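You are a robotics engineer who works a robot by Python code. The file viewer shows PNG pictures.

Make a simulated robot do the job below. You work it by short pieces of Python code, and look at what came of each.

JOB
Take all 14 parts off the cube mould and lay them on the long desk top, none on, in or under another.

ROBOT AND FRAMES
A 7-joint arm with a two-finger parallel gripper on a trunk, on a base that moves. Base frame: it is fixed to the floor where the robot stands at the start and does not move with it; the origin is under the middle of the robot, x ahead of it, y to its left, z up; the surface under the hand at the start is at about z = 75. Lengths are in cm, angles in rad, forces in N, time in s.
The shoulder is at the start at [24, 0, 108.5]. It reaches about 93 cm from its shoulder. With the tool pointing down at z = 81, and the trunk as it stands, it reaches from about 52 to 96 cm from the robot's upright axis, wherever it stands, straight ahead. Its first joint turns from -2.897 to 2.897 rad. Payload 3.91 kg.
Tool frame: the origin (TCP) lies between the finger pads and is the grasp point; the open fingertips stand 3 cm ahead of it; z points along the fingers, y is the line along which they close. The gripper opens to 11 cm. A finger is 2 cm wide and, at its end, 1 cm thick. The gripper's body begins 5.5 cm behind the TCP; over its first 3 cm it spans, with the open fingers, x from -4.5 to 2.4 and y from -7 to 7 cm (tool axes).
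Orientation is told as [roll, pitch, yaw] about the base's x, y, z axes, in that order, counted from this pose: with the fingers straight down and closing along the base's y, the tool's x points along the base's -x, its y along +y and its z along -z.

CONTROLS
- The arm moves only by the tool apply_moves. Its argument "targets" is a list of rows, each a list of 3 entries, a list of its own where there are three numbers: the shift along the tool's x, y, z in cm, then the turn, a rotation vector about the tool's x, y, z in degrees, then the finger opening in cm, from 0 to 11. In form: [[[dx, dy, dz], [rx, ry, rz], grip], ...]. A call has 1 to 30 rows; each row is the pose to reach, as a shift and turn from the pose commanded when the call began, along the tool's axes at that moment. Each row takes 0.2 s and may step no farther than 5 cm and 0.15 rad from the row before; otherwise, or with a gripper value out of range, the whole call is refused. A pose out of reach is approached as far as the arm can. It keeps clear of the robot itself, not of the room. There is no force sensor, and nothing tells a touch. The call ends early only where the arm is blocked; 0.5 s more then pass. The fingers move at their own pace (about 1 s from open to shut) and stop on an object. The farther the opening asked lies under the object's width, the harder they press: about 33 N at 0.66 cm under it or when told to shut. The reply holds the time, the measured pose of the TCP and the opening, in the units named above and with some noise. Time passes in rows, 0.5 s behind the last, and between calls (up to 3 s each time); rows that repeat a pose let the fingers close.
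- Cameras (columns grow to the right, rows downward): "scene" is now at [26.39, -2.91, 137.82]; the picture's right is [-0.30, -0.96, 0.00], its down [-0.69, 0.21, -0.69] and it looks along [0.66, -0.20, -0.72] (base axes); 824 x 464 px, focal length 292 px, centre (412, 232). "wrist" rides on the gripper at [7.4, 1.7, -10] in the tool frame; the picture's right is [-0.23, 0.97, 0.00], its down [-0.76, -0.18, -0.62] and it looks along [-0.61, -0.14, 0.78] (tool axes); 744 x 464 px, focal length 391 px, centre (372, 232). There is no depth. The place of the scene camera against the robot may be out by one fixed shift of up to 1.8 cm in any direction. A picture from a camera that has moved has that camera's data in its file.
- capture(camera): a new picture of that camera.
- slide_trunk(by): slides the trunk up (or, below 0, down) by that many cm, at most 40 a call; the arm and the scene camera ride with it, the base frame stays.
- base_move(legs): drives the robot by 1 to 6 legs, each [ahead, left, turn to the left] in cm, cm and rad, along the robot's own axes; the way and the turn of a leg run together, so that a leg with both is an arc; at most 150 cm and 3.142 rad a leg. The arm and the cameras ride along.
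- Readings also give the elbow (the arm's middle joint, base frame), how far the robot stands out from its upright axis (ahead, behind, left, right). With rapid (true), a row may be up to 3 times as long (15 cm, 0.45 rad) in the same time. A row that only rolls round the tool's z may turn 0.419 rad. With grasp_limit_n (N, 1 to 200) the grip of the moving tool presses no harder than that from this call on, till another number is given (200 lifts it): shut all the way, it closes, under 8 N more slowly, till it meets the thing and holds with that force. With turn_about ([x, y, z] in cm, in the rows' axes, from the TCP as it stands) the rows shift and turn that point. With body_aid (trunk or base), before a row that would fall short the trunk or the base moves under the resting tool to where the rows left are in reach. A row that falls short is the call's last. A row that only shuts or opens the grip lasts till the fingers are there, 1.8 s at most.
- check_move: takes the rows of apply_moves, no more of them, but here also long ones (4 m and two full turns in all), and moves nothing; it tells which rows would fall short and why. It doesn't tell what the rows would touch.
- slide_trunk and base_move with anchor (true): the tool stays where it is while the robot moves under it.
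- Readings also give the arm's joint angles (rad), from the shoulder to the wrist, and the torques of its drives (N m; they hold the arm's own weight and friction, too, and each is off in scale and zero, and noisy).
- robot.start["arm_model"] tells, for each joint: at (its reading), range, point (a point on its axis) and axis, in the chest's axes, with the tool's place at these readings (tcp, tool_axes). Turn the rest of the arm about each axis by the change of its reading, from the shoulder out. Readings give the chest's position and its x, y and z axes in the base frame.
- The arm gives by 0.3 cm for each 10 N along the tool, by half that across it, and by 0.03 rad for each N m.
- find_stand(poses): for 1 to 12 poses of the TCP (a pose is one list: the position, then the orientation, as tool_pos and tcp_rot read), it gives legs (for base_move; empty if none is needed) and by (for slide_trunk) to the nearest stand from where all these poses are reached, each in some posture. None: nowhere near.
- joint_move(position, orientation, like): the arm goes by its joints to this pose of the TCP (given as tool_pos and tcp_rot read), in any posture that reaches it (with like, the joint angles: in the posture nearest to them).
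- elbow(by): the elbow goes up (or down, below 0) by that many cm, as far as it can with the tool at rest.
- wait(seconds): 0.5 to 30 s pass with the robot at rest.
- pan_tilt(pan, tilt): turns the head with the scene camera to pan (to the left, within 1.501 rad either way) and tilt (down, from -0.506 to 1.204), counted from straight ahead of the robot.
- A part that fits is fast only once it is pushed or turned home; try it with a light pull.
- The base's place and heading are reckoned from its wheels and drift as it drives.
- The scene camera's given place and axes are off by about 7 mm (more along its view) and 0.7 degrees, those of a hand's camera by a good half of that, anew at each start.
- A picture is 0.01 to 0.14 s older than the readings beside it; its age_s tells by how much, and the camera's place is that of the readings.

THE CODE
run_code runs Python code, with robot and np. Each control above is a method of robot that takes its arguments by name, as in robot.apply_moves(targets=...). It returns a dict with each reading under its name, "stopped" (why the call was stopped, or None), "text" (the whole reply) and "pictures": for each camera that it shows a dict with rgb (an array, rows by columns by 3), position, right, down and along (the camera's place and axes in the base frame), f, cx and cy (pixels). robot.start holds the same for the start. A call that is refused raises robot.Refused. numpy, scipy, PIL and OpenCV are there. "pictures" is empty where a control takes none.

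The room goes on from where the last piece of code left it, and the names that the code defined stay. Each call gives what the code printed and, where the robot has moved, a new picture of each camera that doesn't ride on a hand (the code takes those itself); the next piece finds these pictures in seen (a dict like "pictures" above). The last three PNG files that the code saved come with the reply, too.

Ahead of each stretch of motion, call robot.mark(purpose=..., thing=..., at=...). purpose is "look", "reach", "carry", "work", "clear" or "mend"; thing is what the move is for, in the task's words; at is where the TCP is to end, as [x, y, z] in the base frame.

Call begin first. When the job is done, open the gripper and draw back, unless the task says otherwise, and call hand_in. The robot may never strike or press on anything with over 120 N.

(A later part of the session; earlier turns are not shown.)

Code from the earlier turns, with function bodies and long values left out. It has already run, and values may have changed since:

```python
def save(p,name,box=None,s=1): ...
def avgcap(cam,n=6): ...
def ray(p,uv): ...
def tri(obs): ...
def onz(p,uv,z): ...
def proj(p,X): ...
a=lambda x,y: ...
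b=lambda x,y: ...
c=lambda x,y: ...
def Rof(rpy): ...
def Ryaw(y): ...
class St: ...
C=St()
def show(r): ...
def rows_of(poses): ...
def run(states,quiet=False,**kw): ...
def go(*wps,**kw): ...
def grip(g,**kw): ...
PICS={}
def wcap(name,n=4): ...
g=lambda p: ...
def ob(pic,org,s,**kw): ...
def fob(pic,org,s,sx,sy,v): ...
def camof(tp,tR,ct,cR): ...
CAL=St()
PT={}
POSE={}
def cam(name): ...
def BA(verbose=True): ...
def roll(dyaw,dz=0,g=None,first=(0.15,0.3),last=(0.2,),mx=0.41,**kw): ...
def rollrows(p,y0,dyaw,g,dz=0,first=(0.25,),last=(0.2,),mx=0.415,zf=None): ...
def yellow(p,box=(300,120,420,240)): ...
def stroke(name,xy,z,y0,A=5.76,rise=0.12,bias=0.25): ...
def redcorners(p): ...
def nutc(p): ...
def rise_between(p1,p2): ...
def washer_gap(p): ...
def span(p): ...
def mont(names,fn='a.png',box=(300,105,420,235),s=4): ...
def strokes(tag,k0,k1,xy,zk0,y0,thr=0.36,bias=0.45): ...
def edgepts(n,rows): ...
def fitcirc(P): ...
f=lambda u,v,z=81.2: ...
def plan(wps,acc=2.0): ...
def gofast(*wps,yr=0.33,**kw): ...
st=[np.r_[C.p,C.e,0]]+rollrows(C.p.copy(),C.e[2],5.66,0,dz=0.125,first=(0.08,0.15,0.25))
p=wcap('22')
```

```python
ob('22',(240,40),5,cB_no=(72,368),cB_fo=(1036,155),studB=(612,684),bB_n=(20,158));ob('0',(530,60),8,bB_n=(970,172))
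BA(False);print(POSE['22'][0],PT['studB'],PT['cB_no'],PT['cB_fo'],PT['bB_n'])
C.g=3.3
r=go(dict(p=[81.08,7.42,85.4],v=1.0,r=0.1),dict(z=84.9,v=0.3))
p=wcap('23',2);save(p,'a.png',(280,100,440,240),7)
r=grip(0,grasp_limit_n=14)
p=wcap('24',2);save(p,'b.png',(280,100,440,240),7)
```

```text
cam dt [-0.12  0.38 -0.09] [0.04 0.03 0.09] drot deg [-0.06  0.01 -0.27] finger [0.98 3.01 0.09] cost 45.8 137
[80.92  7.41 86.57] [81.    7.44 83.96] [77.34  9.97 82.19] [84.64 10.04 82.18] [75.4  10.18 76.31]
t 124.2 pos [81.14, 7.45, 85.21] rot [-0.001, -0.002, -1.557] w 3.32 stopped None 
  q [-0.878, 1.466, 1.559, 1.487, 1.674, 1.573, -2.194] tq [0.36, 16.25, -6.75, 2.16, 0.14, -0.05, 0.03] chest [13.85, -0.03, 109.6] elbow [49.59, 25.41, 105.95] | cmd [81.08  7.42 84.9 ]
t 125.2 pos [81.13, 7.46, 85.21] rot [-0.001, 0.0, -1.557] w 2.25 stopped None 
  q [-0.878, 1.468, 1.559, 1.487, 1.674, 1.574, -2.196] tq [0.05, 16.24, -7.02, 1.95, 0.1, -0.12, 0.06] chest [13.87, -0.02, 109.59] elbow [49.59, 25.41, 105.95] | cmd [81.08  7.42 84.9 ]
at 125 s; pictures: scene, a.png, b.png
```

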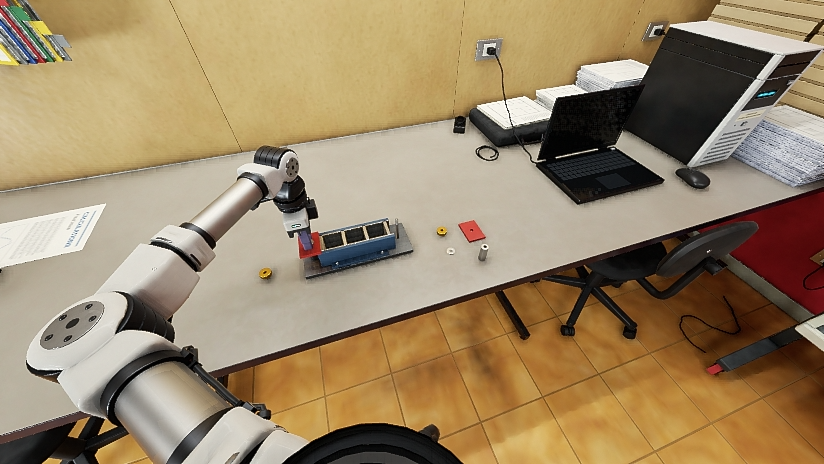

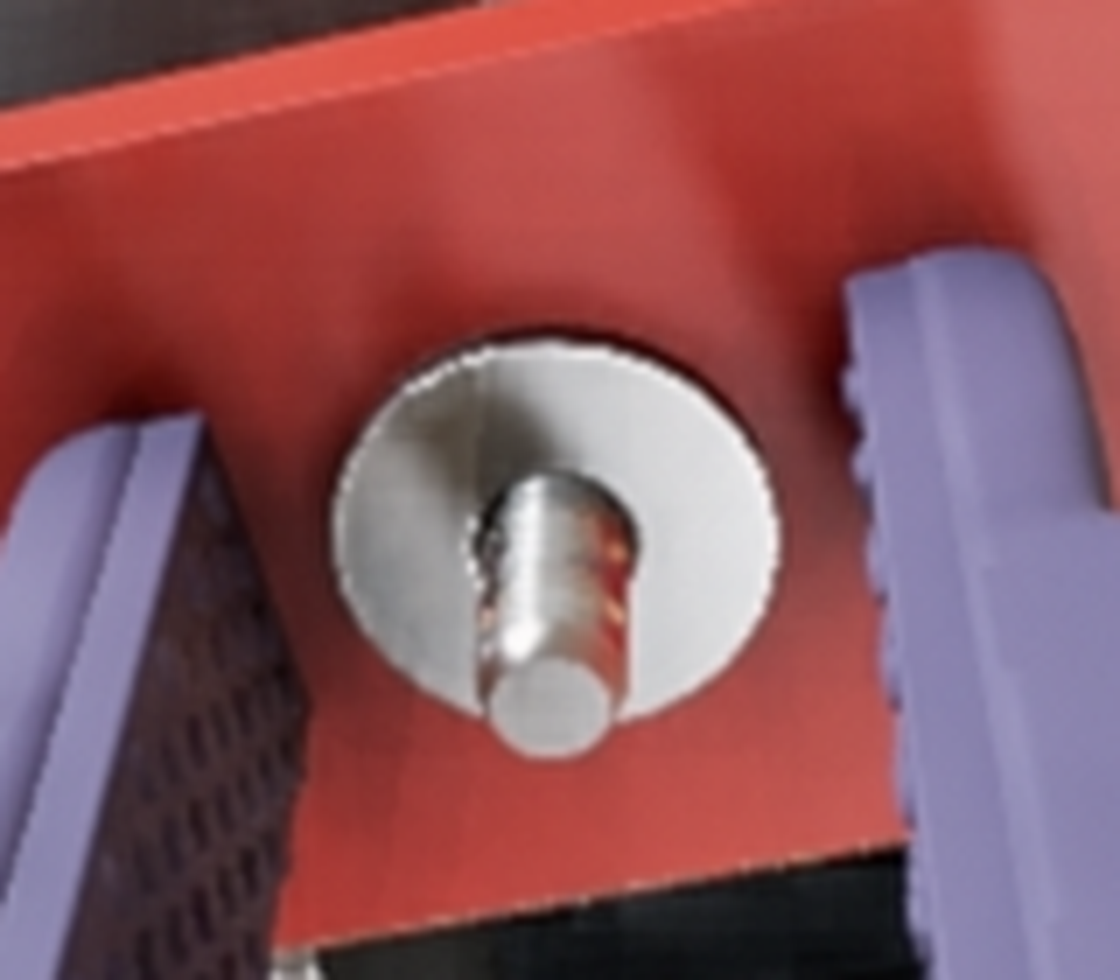

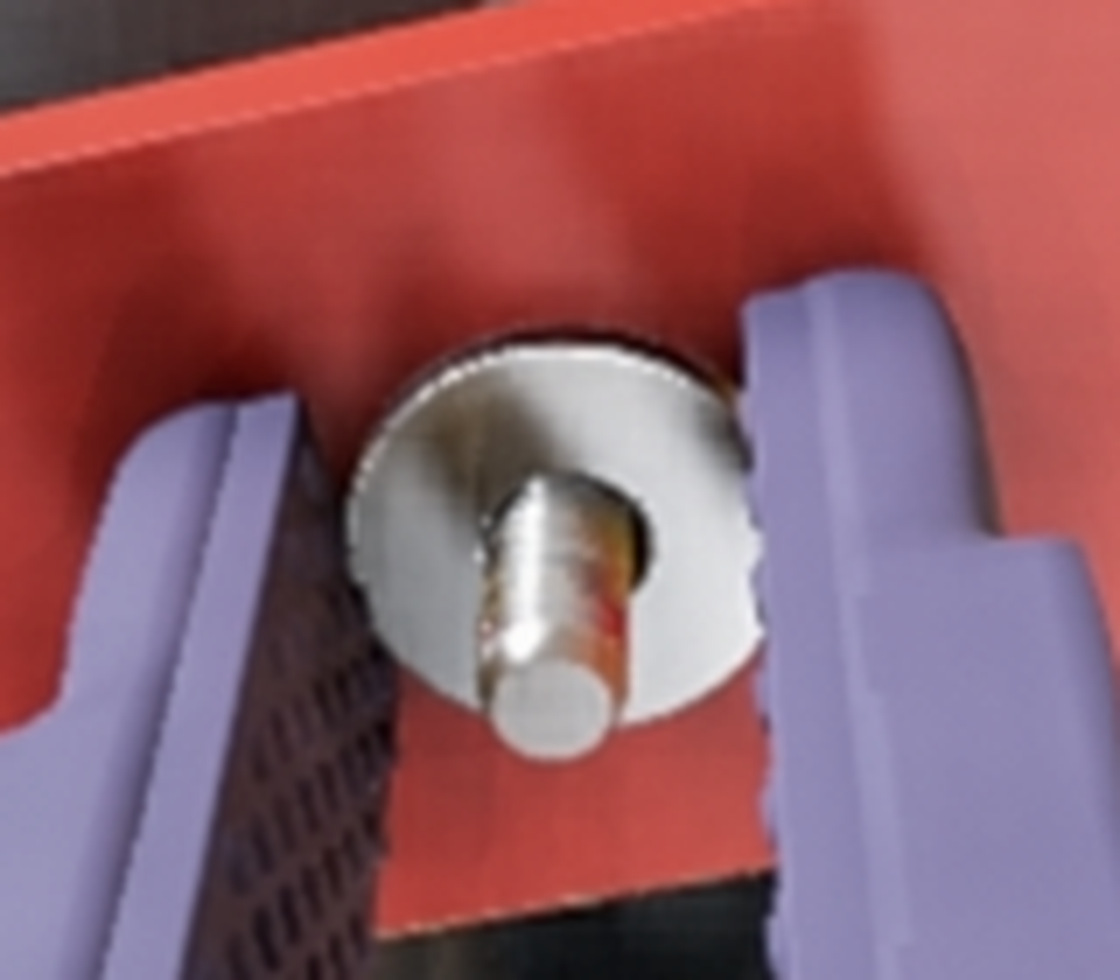

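```python
robot.mark(purpose='carry',thing='left washer',at=[73,20,78.0])
r=go(dict(p=[81.05,7.42,87.1],v=0.55,r=0.2),dict(z=88.4,v=1.5,r=0.6),dict(p=[78.5,12.5,88.2],r=3),dict(p=[73,20,83],r=3),dict(z=79.0,v=3,r=0.4),dict(z=77.95,v=0.5))
p=wcap('25',2);save(p,'b.png',(280,80,440,220),5)
assert 2.0<r['width']<2.45
robot.mark(purpose='clear',thing='left washer',at=[73,20,82])
grip(3.4,quiet=True)
robot.mark(purpose='reach',thing='left clamp plate',at=[81.03,7.42,84.4])
r=go(dict(z=80.5,v=3,r=0.5),dict(z=87.0,g=6.0,r=4),dict(p=[81.05,7.42,88.7],g=9.0,r=1.5),dict(z=86.3,v=1.8))
p=wcap('26');save(p,'a.png',None,2)
```

```text
t 127.8 pos [72.94, 20.12, 77.88] rot [-0.001, 0.0, -1.557] w 2.24 stopped None 
  q [-1.234, 1.368, 1.67, 1.649, 1.78, 1.491, -2.019] tq [1.06, 15.02, -7.59, 2.22, 0.29, -0.54, 0.12] chest [13.96, -0.06, 109.68] elbow [38.87, 32.24, 102.19] | cmd [73.   20.   77.95]
t 130.8 pos [80.93, 7.39, 85.96] rot [0.002, 0.004, -1.557] w 9.0 stopped None 
  q [-0.88, 1.473, 1.545, 1.499, 1.674, 1.59, -2.203] tq [0.39, 18.54, -9.46, 2.07, 0.04, 0.01, 0.09] chest [13.87, -0.11, 109.53] elbow [49.77, 25.37, 106.02] | cmd [81.05  7.42 86.3 ]
at 131 s; pictures: scene, b.png, a.png
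```

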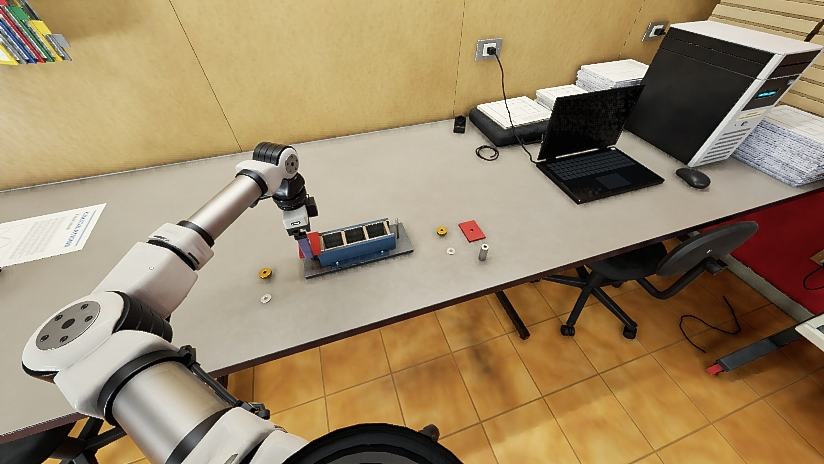

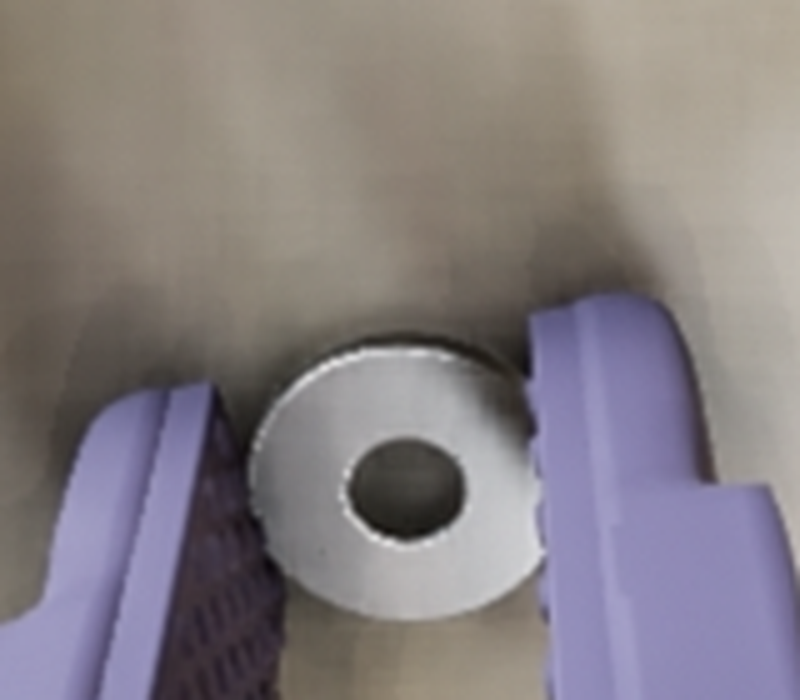

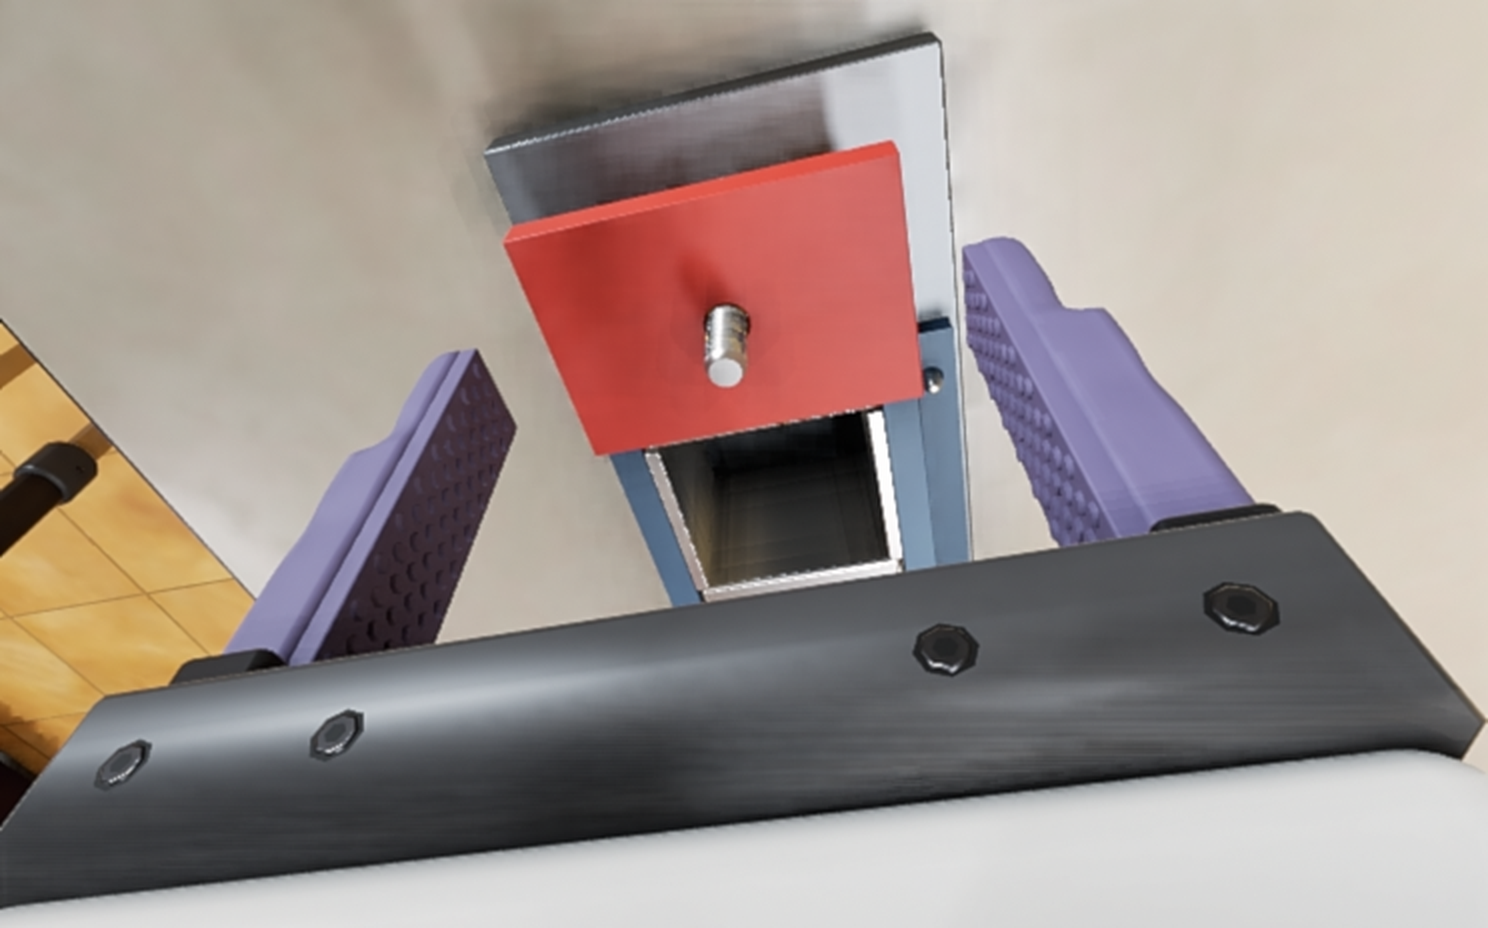

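```python
r=go(dict(p=[81.1,7.42,84.65],v=1.2))
r=grip(0,grasp_limit_n=25);zp=r['tool_pos'][2]
assert 7.2<r['width']<7.55
robot.mark(purpose='carry',thing='left clamp plate',at=[78,29,78.1])
r=go(dict(z=87.2,v=0.8,r=0.2),dict(z=88.8,v=2,r=0.8),dict(p=[80,18.5,88.4],r=5),dict(p=[78,29,84],r=3.5),dict(z=79.2,v=3,r=0.4),dict(z=78.05,v=0.5))
p=wcap('27',2);save(p,'b.png',None,1)
assert 7.2<r['width']<7.55
robot.mark(purpose='clear',thing='left clamp plate',at=[78,29,82])
grip(8.8,quiet=True)
robot.mark(purpose='reach',thing='left spacer sleeve',at=[81.03,7.42,81.5])
r=go(dict(z=80.5,v=3,r=0.5),dict(z=86.0,r=4),dict(p=[81.05,7.42,89],g=4.0,r=1.5),dict(z=87.3,v=1.8))
p=wcap('28');save(p,'a.png',(240,0,500,260),5)
```

```text
t 131.5 pos [81.12, 7.44, 84.51] rot [0.002, 0.002, -1.557] w 9.0 stopped None 
  q [-0.878, 1.456, 1.564, 1.492, 1.689, 1.569, -2.197] tq [-0.24, 18.96, -9.29, 2.66, 0.06, 0.03, 0.01] chest [13.88, -0.11, 109.53] elbow [49.52, 25.37, 105.07] | cmd [81.1   7.42 84.65]
t 132.5 pos [81.12, 7.45, 84.51] rot [0.0, 0.002, -1.557] w 7.39 stopped None 
  q [-0.878, 1.454, 1.564, 1.492, 1.689, 1.569, -2.197] tq [0.37, 18.97, -9.46, 2.37, 0.05, 0.1, 0.04] chest [13.88, -0.11, 109.53] elbow [49.52, 25.37, 105.07] | cmd [81.1   7.42 84.65]
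t 135.5 pos [77.87, 28.9, 78.13] rot [0.002, 0.002, -1.559] w 7.39 stopped None 
  q [-1.141, 1.374, 1.611, 1.274, 1.751, 1.475, -1.73] tq [0.09, 20.02, -8.43, 2.9, -0.01, 0.22, 0.02] chest [14.06, 0.0, 109.92] elbow [41.83, 30.74, 102.58] | cmd [78.   29.   78.05]
t 138.6 pos [80.96, 7.64, 86.98] rot [0.0, 0.003, -1.555] w 4.01 stopped None 
  q [-0.885, 1.475, 1.529, 1.504, 1.672, 1.607, -2.203] tq [-0.33, 18.45, -9.24, 2.27, 0.1, -0.02, 0.07] chest [14.03, -0.02, 109.98] elbow [49.62, 25.43, 106.59] | cmd [81.05  7.42 87.3 ]
at 139 s; pictures: scene, b.png, a.png
```

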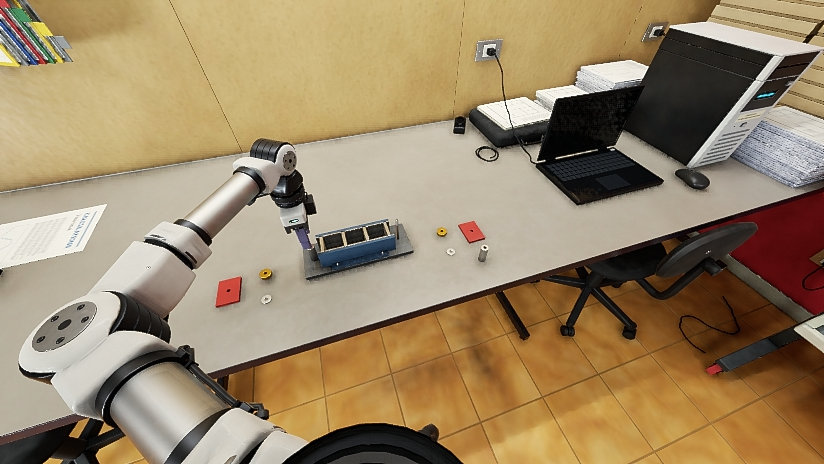

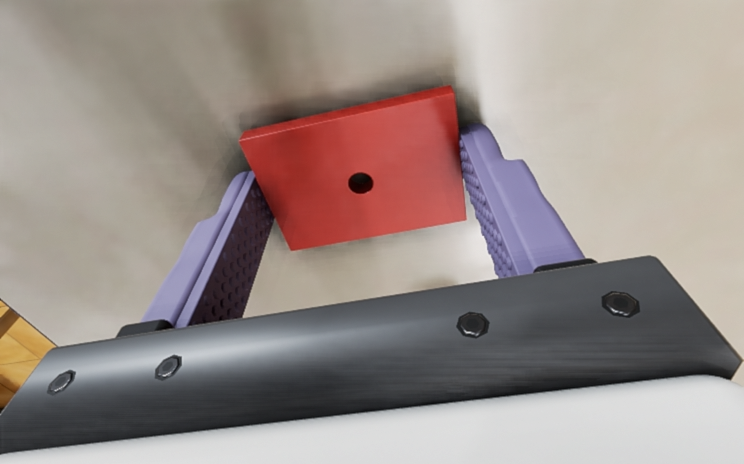

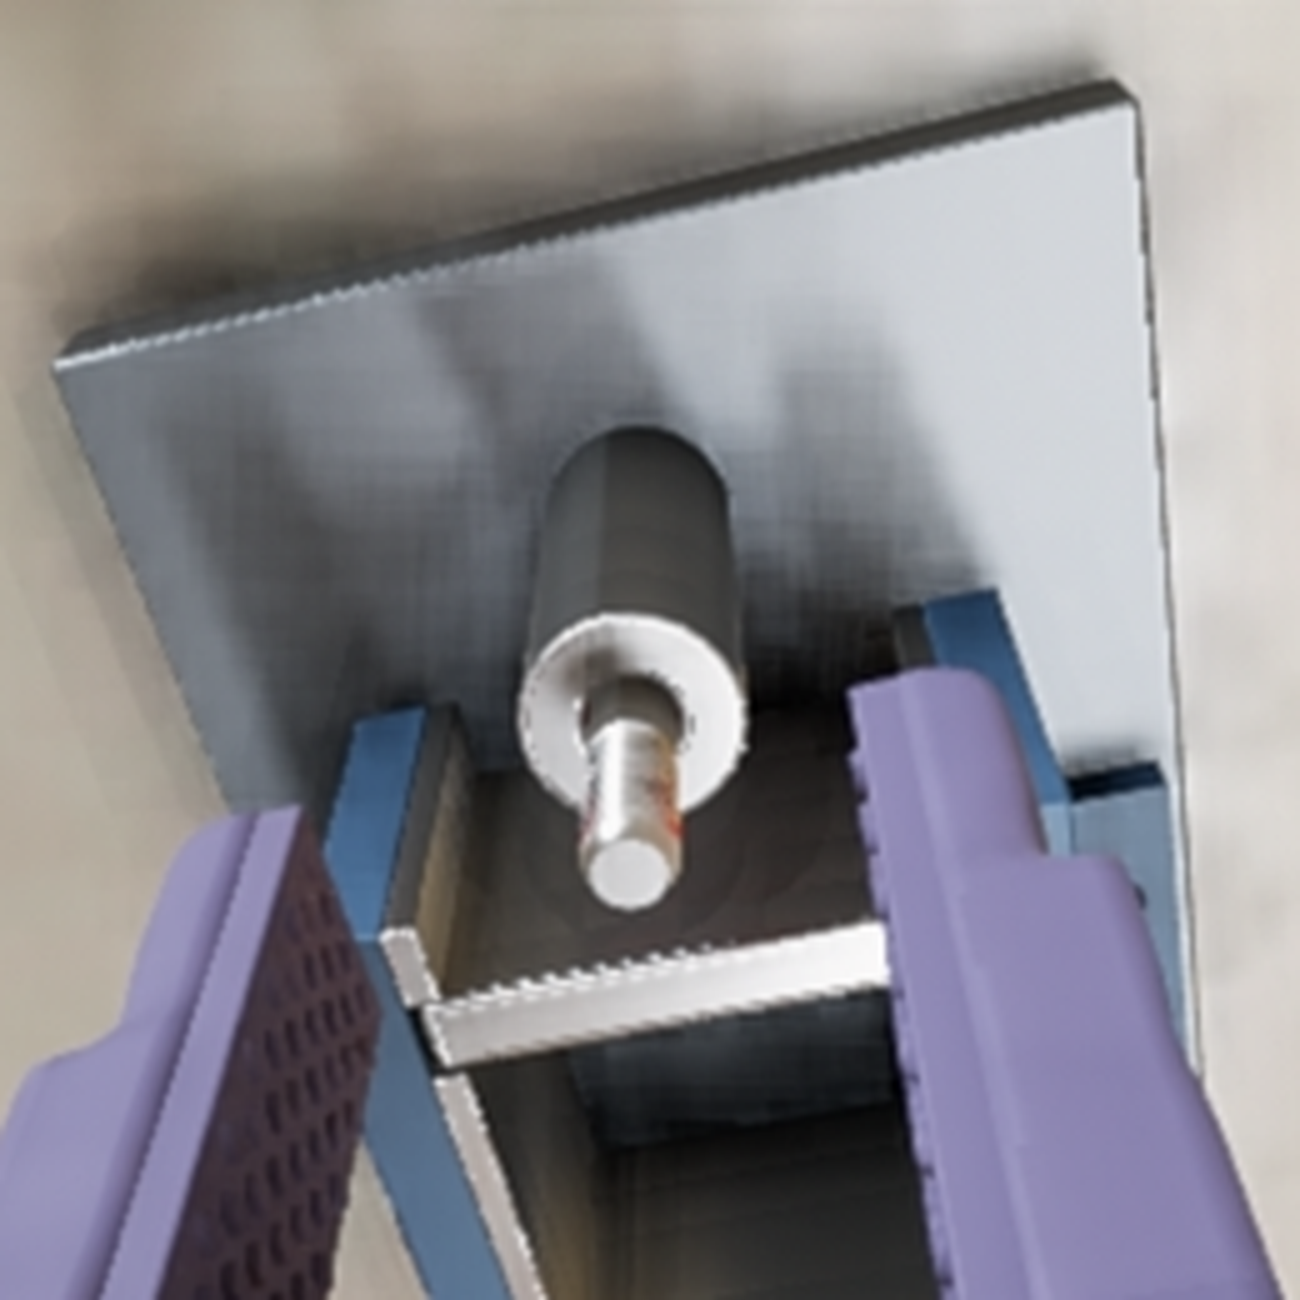

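```python
c0=camof(np.zeros(3),np.eye(3),CAL.t,CAL.R)
def onx(uv,x=1.0):
    o,d=ray(c0,uv);return o+d*(x-o[0])/d[0]
for v in [(853,488),(930,468),(990,480),(1020,540),(1050,655),(1120,657),(1160,800),(1200,880),(1285,1098)]:
    X=onx((240+v[0]/5,40+v[1]/5));print('thick %.2f from tip %.2f'%(X[1]-4.03/2,3-X[2]),end=' | ')
print()
for v in [(297,604),(225,615),(180,645),(120,820),(25,875),(0,920)]:
    X=onx((240+v[0]/5,40+v[1]/5));print('thick %.2f from tip %.2f'%(-X[1]-4.03/2,3-X[2]),end=' | ')
print()
c_=cam('28');print('p4',[onz(c_,(240+u/5,v/5),81.25)[:2] for u,v in [(422,1008),(447,1068),(883,921),(890,986)]],onz(c_,(240+630/5,874/5),83.9))
r=go(dict(p=[81.06,7.36,81.7],v=2.2))
r=grip(0,grasp_limit_n=18);zp=r['tool_pos'][2]
assert 1.7<r['width']<2.1
robot.mark(purpose='carry',thing='left spacer sleeve',at=[68,29,80.3])
r=go(dict(z=89.4,v=1.5,r=0.2),dict(z=91,v=2,r=0.8),dict(p=[77,15,90.8],yaw=4.3,r=4),dict(p=[68,29,85.5],yaw=3.7,r=3),dict(z=zp-1.2+1.1,v=3,r=0.4),dict(z=zp-1.2-0.1,v=0.5))
p=wcap('29',2);save(p,'a.png',None,1)
```

```text
thick 0.07 from tip 0.00 | thick 0.63 from tip -0.06 | thick 1.01 from tip 0.32 | thick 1.08 from tip 1.27 | thick 1.05 from tip 2.77 | thick 1.43 from tip 2.94 | thick 1.37 from tip 4.43 | thick 1.42 from tip 5.17 | thick 1.45 from tip 6.78 | 
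thick 0.10 from tip -0.01 | thick 0.69 from tip -0.08 | thick 0.98 from tip 0.26 | thick 0.93 from tip 2.57 | thick 1.47 from tip 3.01 | thick 1.51 from tip 3.47 | 
p4 [array([78.46,  4.94]), array([78.5,  4.2]), array([82.98,  4.99]), array([82.95,  4.25])] [81.12  7.47 83.9 ]
t 139.7 pos [81.04, 7.48, 81.45] rot [0.0, 0.005, -1.558] w 4.01 stopped None 
  q [-0.876, 1.407, 1.595, 1.475, 1.733, 1.532, -2.19] tq [-0.16, 19.0, -9.34, 2.62, 0.06, 0.03, 0.1] chest [14.03, -0.01, 109.98] elbow [49.64, 25.2, 104.16] | cmd [81.06  7.36 81.7 ]
t 141.3 pos [81.05, 7.52, 81.62] rot [0.0, 0.005, -1.558] w 1.88 stopped None 
  q [-0.876, 1.408, 1.595, 1.477, 1.733, 1.532, -2.19] tq [0.16, 19.1, -9.32, 2.77, 0.0, 0.08, 0.09] chest [14.03, -0.01, 109.98] elbow [49.64, 25.2, 104.16] | cmd [81.06  7.36 81.7 ]
t 145.1 pos [67.77, 28.94, 80.35] rot [0.001, 0.002, -2.582] w 1.88 stopped None 
  q [-1.436, 1.405, 1.66, 1.679, 1.747, 1.501, -0.817] tq [0.38, 17.01, -9.47, 2.19, 0.1, -0.07, 0.09] chest [14.1, 0.06, 110.13] elbow [32.12, 34.82, 103.83] | cmd [68.   29.   80.32]
at 145 s; pictures: scene, a.png
```

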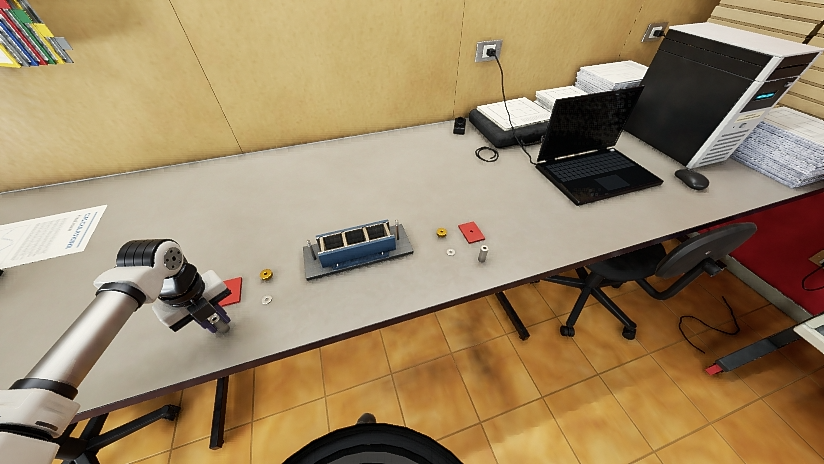

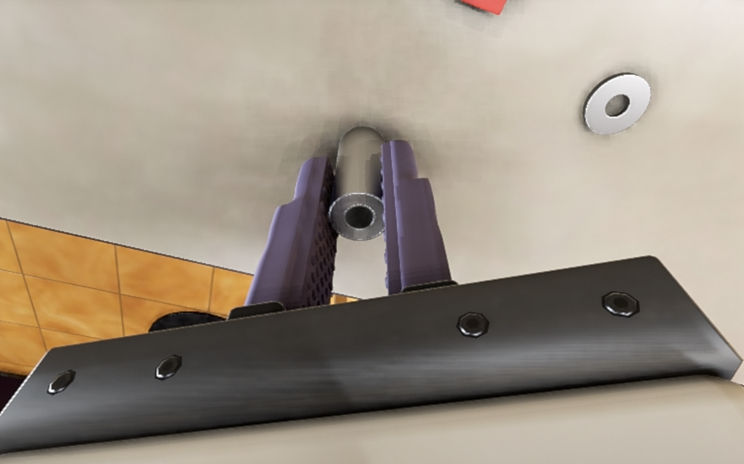

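```python
robot.mark(purpose='clear',thing='left spacer sleeve',at=[68,29,85])
grip(3.6,quiet=True)
robot.mark(purpose='reach',thing='left end plate',at=[81.1,4.57,82.5])
st=plan([dict(z=85.0,v=3,r=0.5),dict(z=89,r=4),dict(p=[81.1,4.57,89.5],yaw=3.154,r=1.5),dict(z=87.5,v=1.5)])
st[st[:,1]<24,6]=1.4
r=run(st)
p=wcap('30');save(p,'a.png',None,2);save(p,'b.png',(250,30,490,230),6)
```

```text
t 148.5 pos [81.16, 4.57, 87.39] rot [0.0, -0.003, -3.126] w 1.41 stopped None 
  q [-0.831, 1.501, 1.548, 1.501, 1.639, 1.59, -0.682] tq [-0.38, 18.99, -9.69, 1.95, 0.04, -0.05, 0.06] chest [13.91, -0.0, 110.02] elbow [50.86, 24.1, 107.41] | cmd [81.1   4.57 87.5 ]
at 148 s; pictures: scene, a.png, b.png
```

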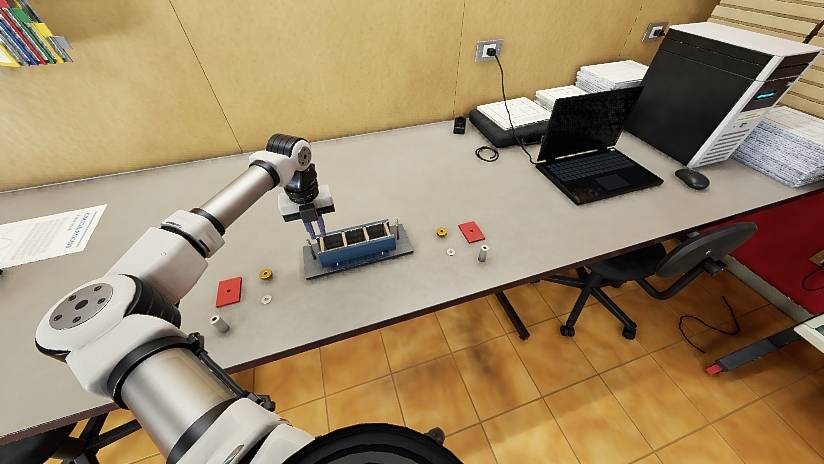

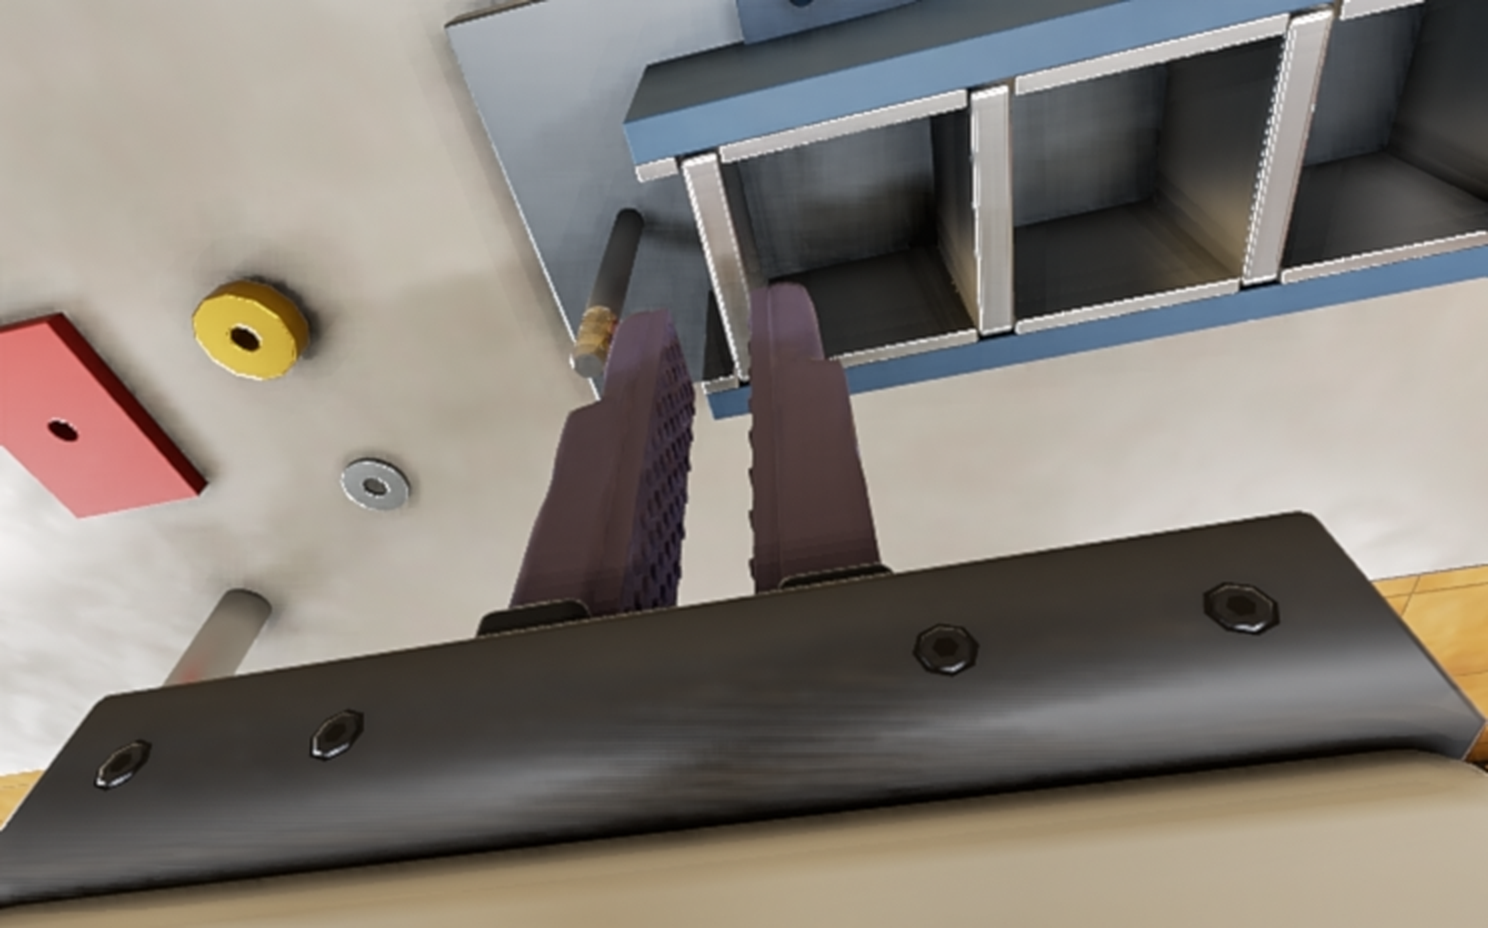

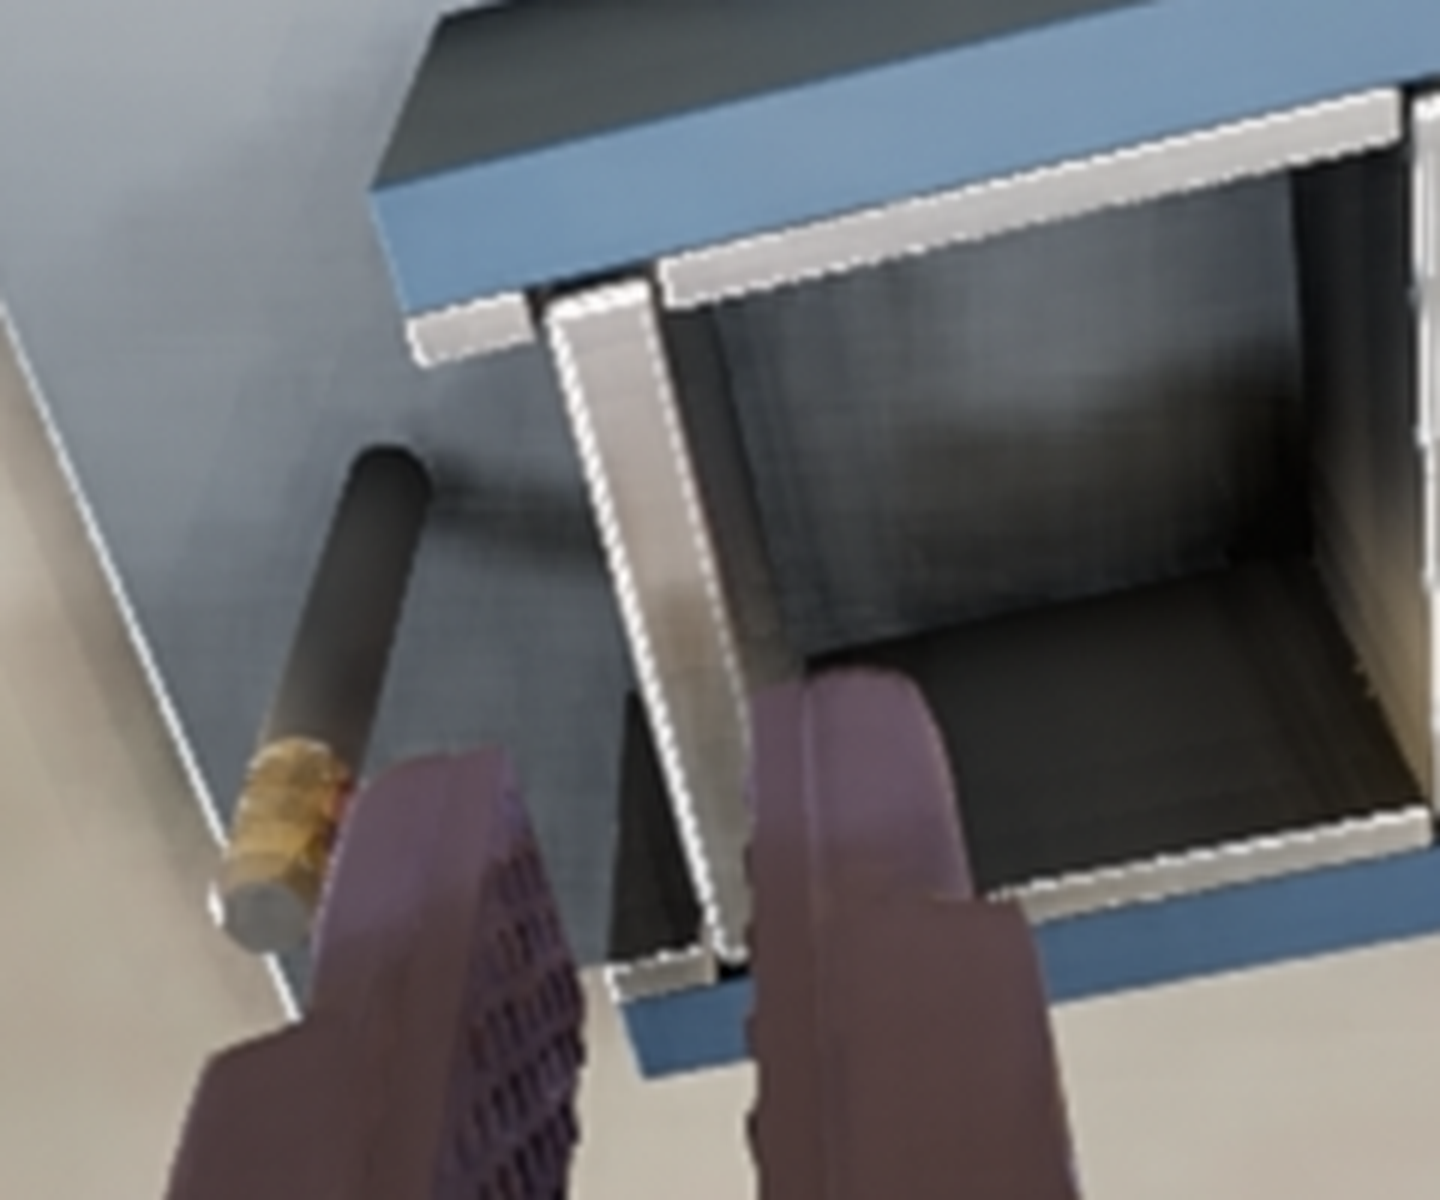

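```python
def intool(name,uv,z):
    c_=cam(name);X=onz(c_,uv,z);tp,tR=POSE.get(name,(PICS[name]['meas'][0],Rof(PICS[name]['meas'][1])));return X[:2],(tR.T@(X-tp))[:2]
g6=lambda u,v:(250+u/6,30+v/6)
for nm,uv,z in [('p4 far outer',g6(545,300),81.25),('p4 far inner',g6(647,276),81.25),('p4 near outer',g6(720,968),81.25),('p4 mid inner',g6(742,680),81.25),('stud',g6(266,915),83.9),
   ('wf_B',g6(368,190),81.25),('wf_B in',g6(422,368),81.25),('wn_B',g6(643,1080),81.25),('wn_B in',g6(607,968),81.25),
   ('p3',(971/2,91/2),81.25),('p3',(1008/2,85/2),81.25),('p3',(981/2,335/2),81.25),('p3',(1012/2,331/2),81.25),
   ('p2',(1290/2,16/2),81.25),('p2',(1332/2,9/2),81.25),('p2',(1243/2,285/2),81.25),('p2',(1277/2,280/2),81.25)]:
    print(nm,*intool('30',uv,z))
```

```text
p4 far outer [83.74  4.87] [ 2.6  -0.26]
p4 far inner [83.75  4.16] [2.6  0.45]
p4 near outer [78.27  4.84] [-2.86 -0.31]
p4 mid inner [80.74  4.14] [-0.41  0.42]
stud [80.99  7.37] [-0.11 -2.8 ]
wf_B [84.66  5.83] [ 3.54 -1.2 ]
wf_B in [83.47  5.81] [ 2.35 -1.21]
wn_B [77.31  5.71] [-3.81 -1.2 ]
wn_B in [78.47  5.74] [-2.66 -1.21]
p3 [83.84 -0.9 ] [2.61 5.51]
p3 [83.8  -1.59] [2.56 6.2 ]
p3 [78.39 -0.97] [-2.83  5.5 ]
p3 [78.35 -1.68] [-2.89  6.21]
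p2 [83.92 -6.62] [ 2.61 11.23]
p2 [83.88 -7.34] [ 2.56 11.95]
p2 [78.46 -6.76] [-2.85 11.29]
p2 [78.44 -7.48] [-2.89 12.01]
at 148 s; pictures: none, as the robot has not moved
```

```python
r=go(dict(p=[81.02,4.46,86.3],v=1.2,r=0.3),dict(z=82.6,v=1.0))
p=wcap('31',2);save(p,'a.png',(250,60,490,280),5)
r=grip(0,grasp_limit_n=25);zp=r['tool_pos'][2]
p=wcap('32',2);save(p,'b.png',(250,60,490,280),5)
```

```text
t 149.8 pos [80.92, 4.6, 82.63] rot [0.002, -0.002, -3.126] w 1.41 stopped None 
  q [-0.836, 1.442, 1.609, 1.496, 1.693, 1.524, -0.682] tq [-0.47, 19.17, -9.26, 2.51, 0.06, -0.01, 0.08] chest [13.91, -0.01, 110.02] elbow [50.8, 23.94, 105.1] | cmd [81.02  4.46 82.6 ]
t 150.5 pos [80.92, 4.6, 82.64] rot [0.002, -0.002, -3.126] w 0.77 stopped None 
  q [-0.836, 1.442, 1.609, 1.496, 1.693, 1.524, -0.682] tq [-0.02, 18.88, -9.56, 2.42, 0.02, 0.04, 0.09] chest [13.9, -0.01, 110.02] elbow [50.8, 23.94, 105.1] | cmd [81.02  4.46 82.6 ]
at 151 s; pictures: scene, a.png, b.png
```

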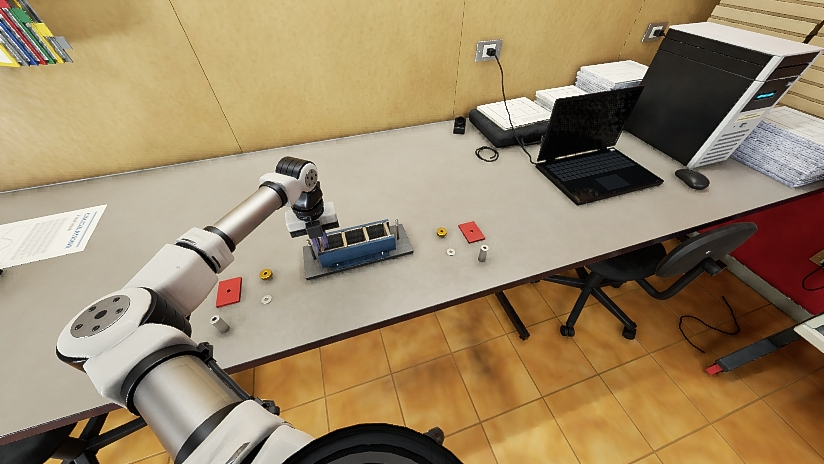

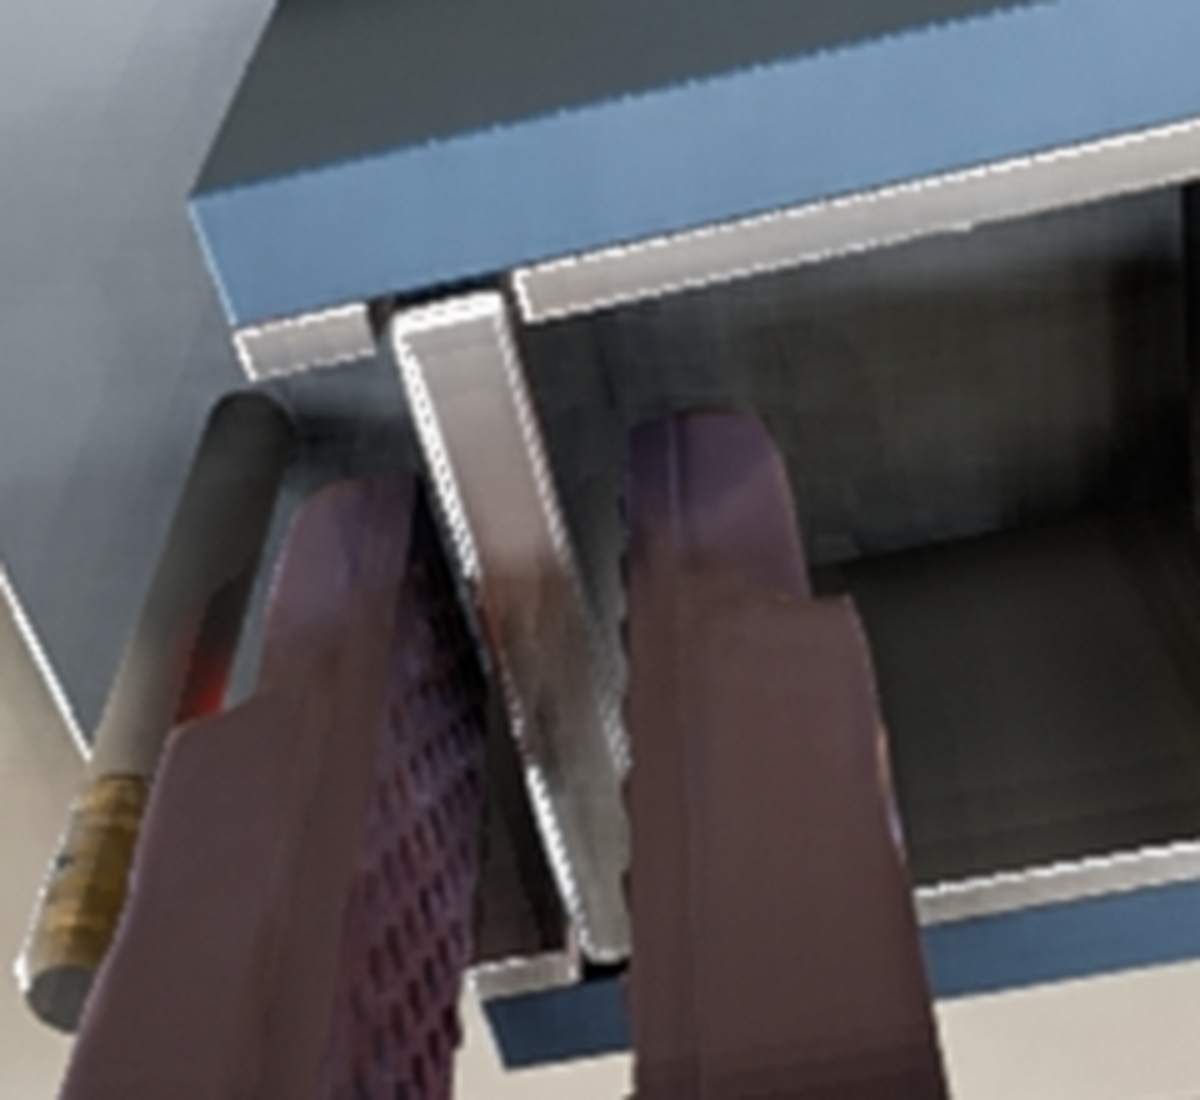

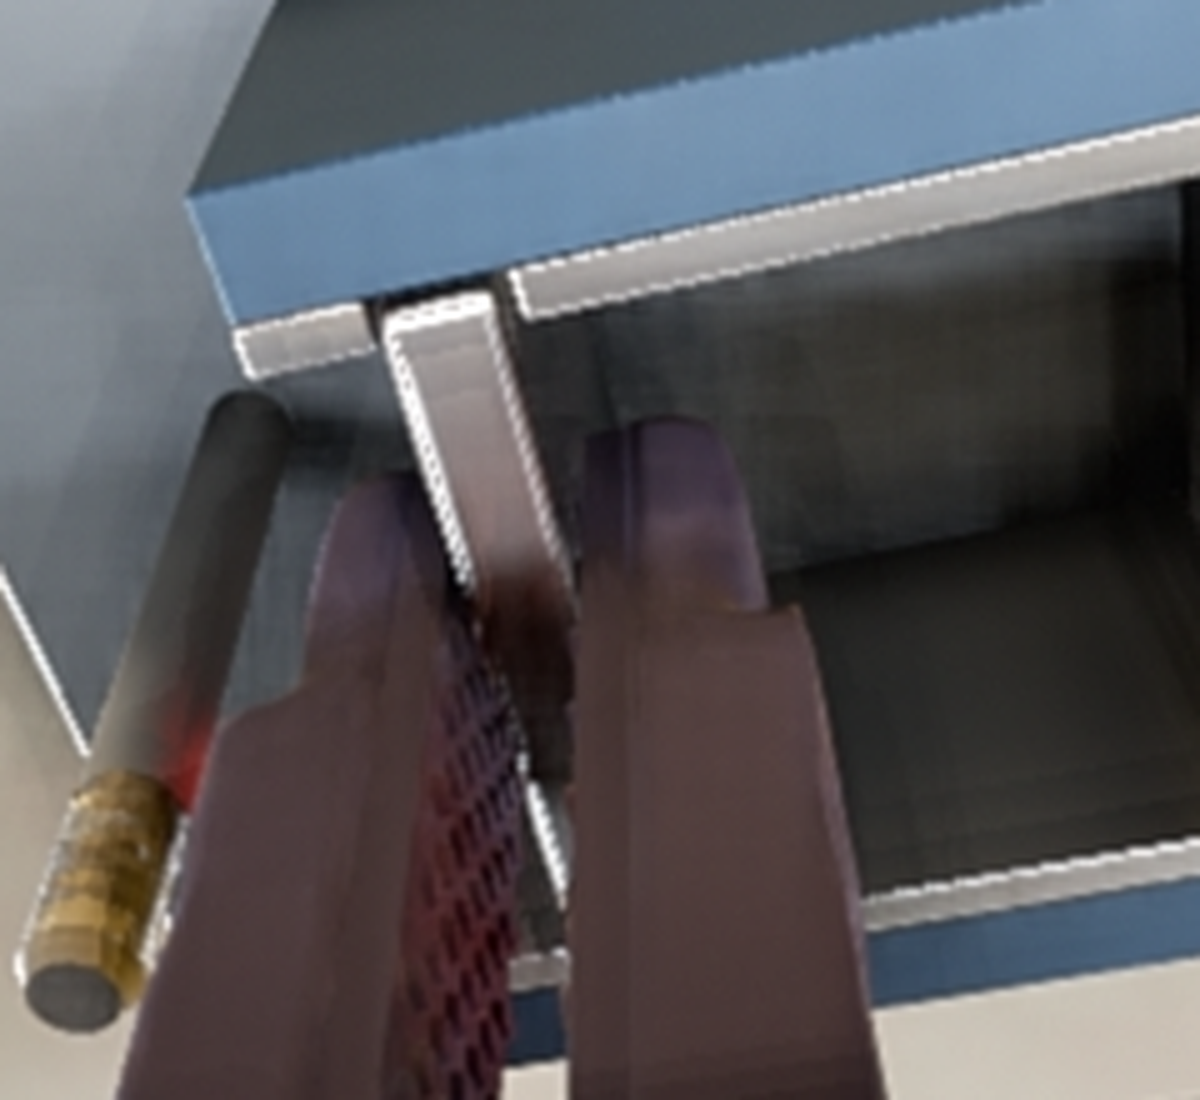

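```python
robot.mark(purpose='carry',thing='left end plate',at=[66,19.5,81.3])
r=go(dict(z=87.8,v=1.1,r=0.2),dict(z=89.2,v=2.5))
p=wcap('33',2);save(p,'a.png',None,1)
assert 0.6<r['width']<0.9 and abs(r['tool_pos'][2]-89.2)<0.4
r=go(dict(z=92,v=3,r=1.2),dict(p=[74,11,91.5],r=4),dict(p=[65.5,19.5,86.5],r=3),dict(z=82.4,v=3,r=0.4),dict(z=81.2,v=0.45))
p=wcap('34',2);save(p,'b.png',None,1.5)
```

```text
t 152.1 pos [80.85, 4.65, 89.1] rot [0.002, -0.002, -3.126] w 0.76 stopped None 
  q [-0.84, 1.527, 1.536, 1.518, 1.611, 1.604, -0.693] tq [0.5, 19.52, -10.21, 1.41, -0.04, 0.09, 0.05] chest [13.91, -0.01, 110.02] elbow [50.65, 24.59, 108.44] | cmd [81.02  4.46 89.2 ]
t 154.6 pos [65.44, 19.45, 81.21] rot [0.002, -0.002, -3.126] w 0.76 stopped None 
  q [-1.422, 1.408, 1.679, 1.936, 1.758, 1.527, -0.541] tq [0.27, 15.48, -9.05, 2.65, -0.18, 0.14, 0.11] chest [13.88, -0.01, 110.06] elbow [32.6, 34.7, 103.81] | cmd [65.5 19.5 81.2]
at 155 s; pictures: scene, a.png, b.png
```

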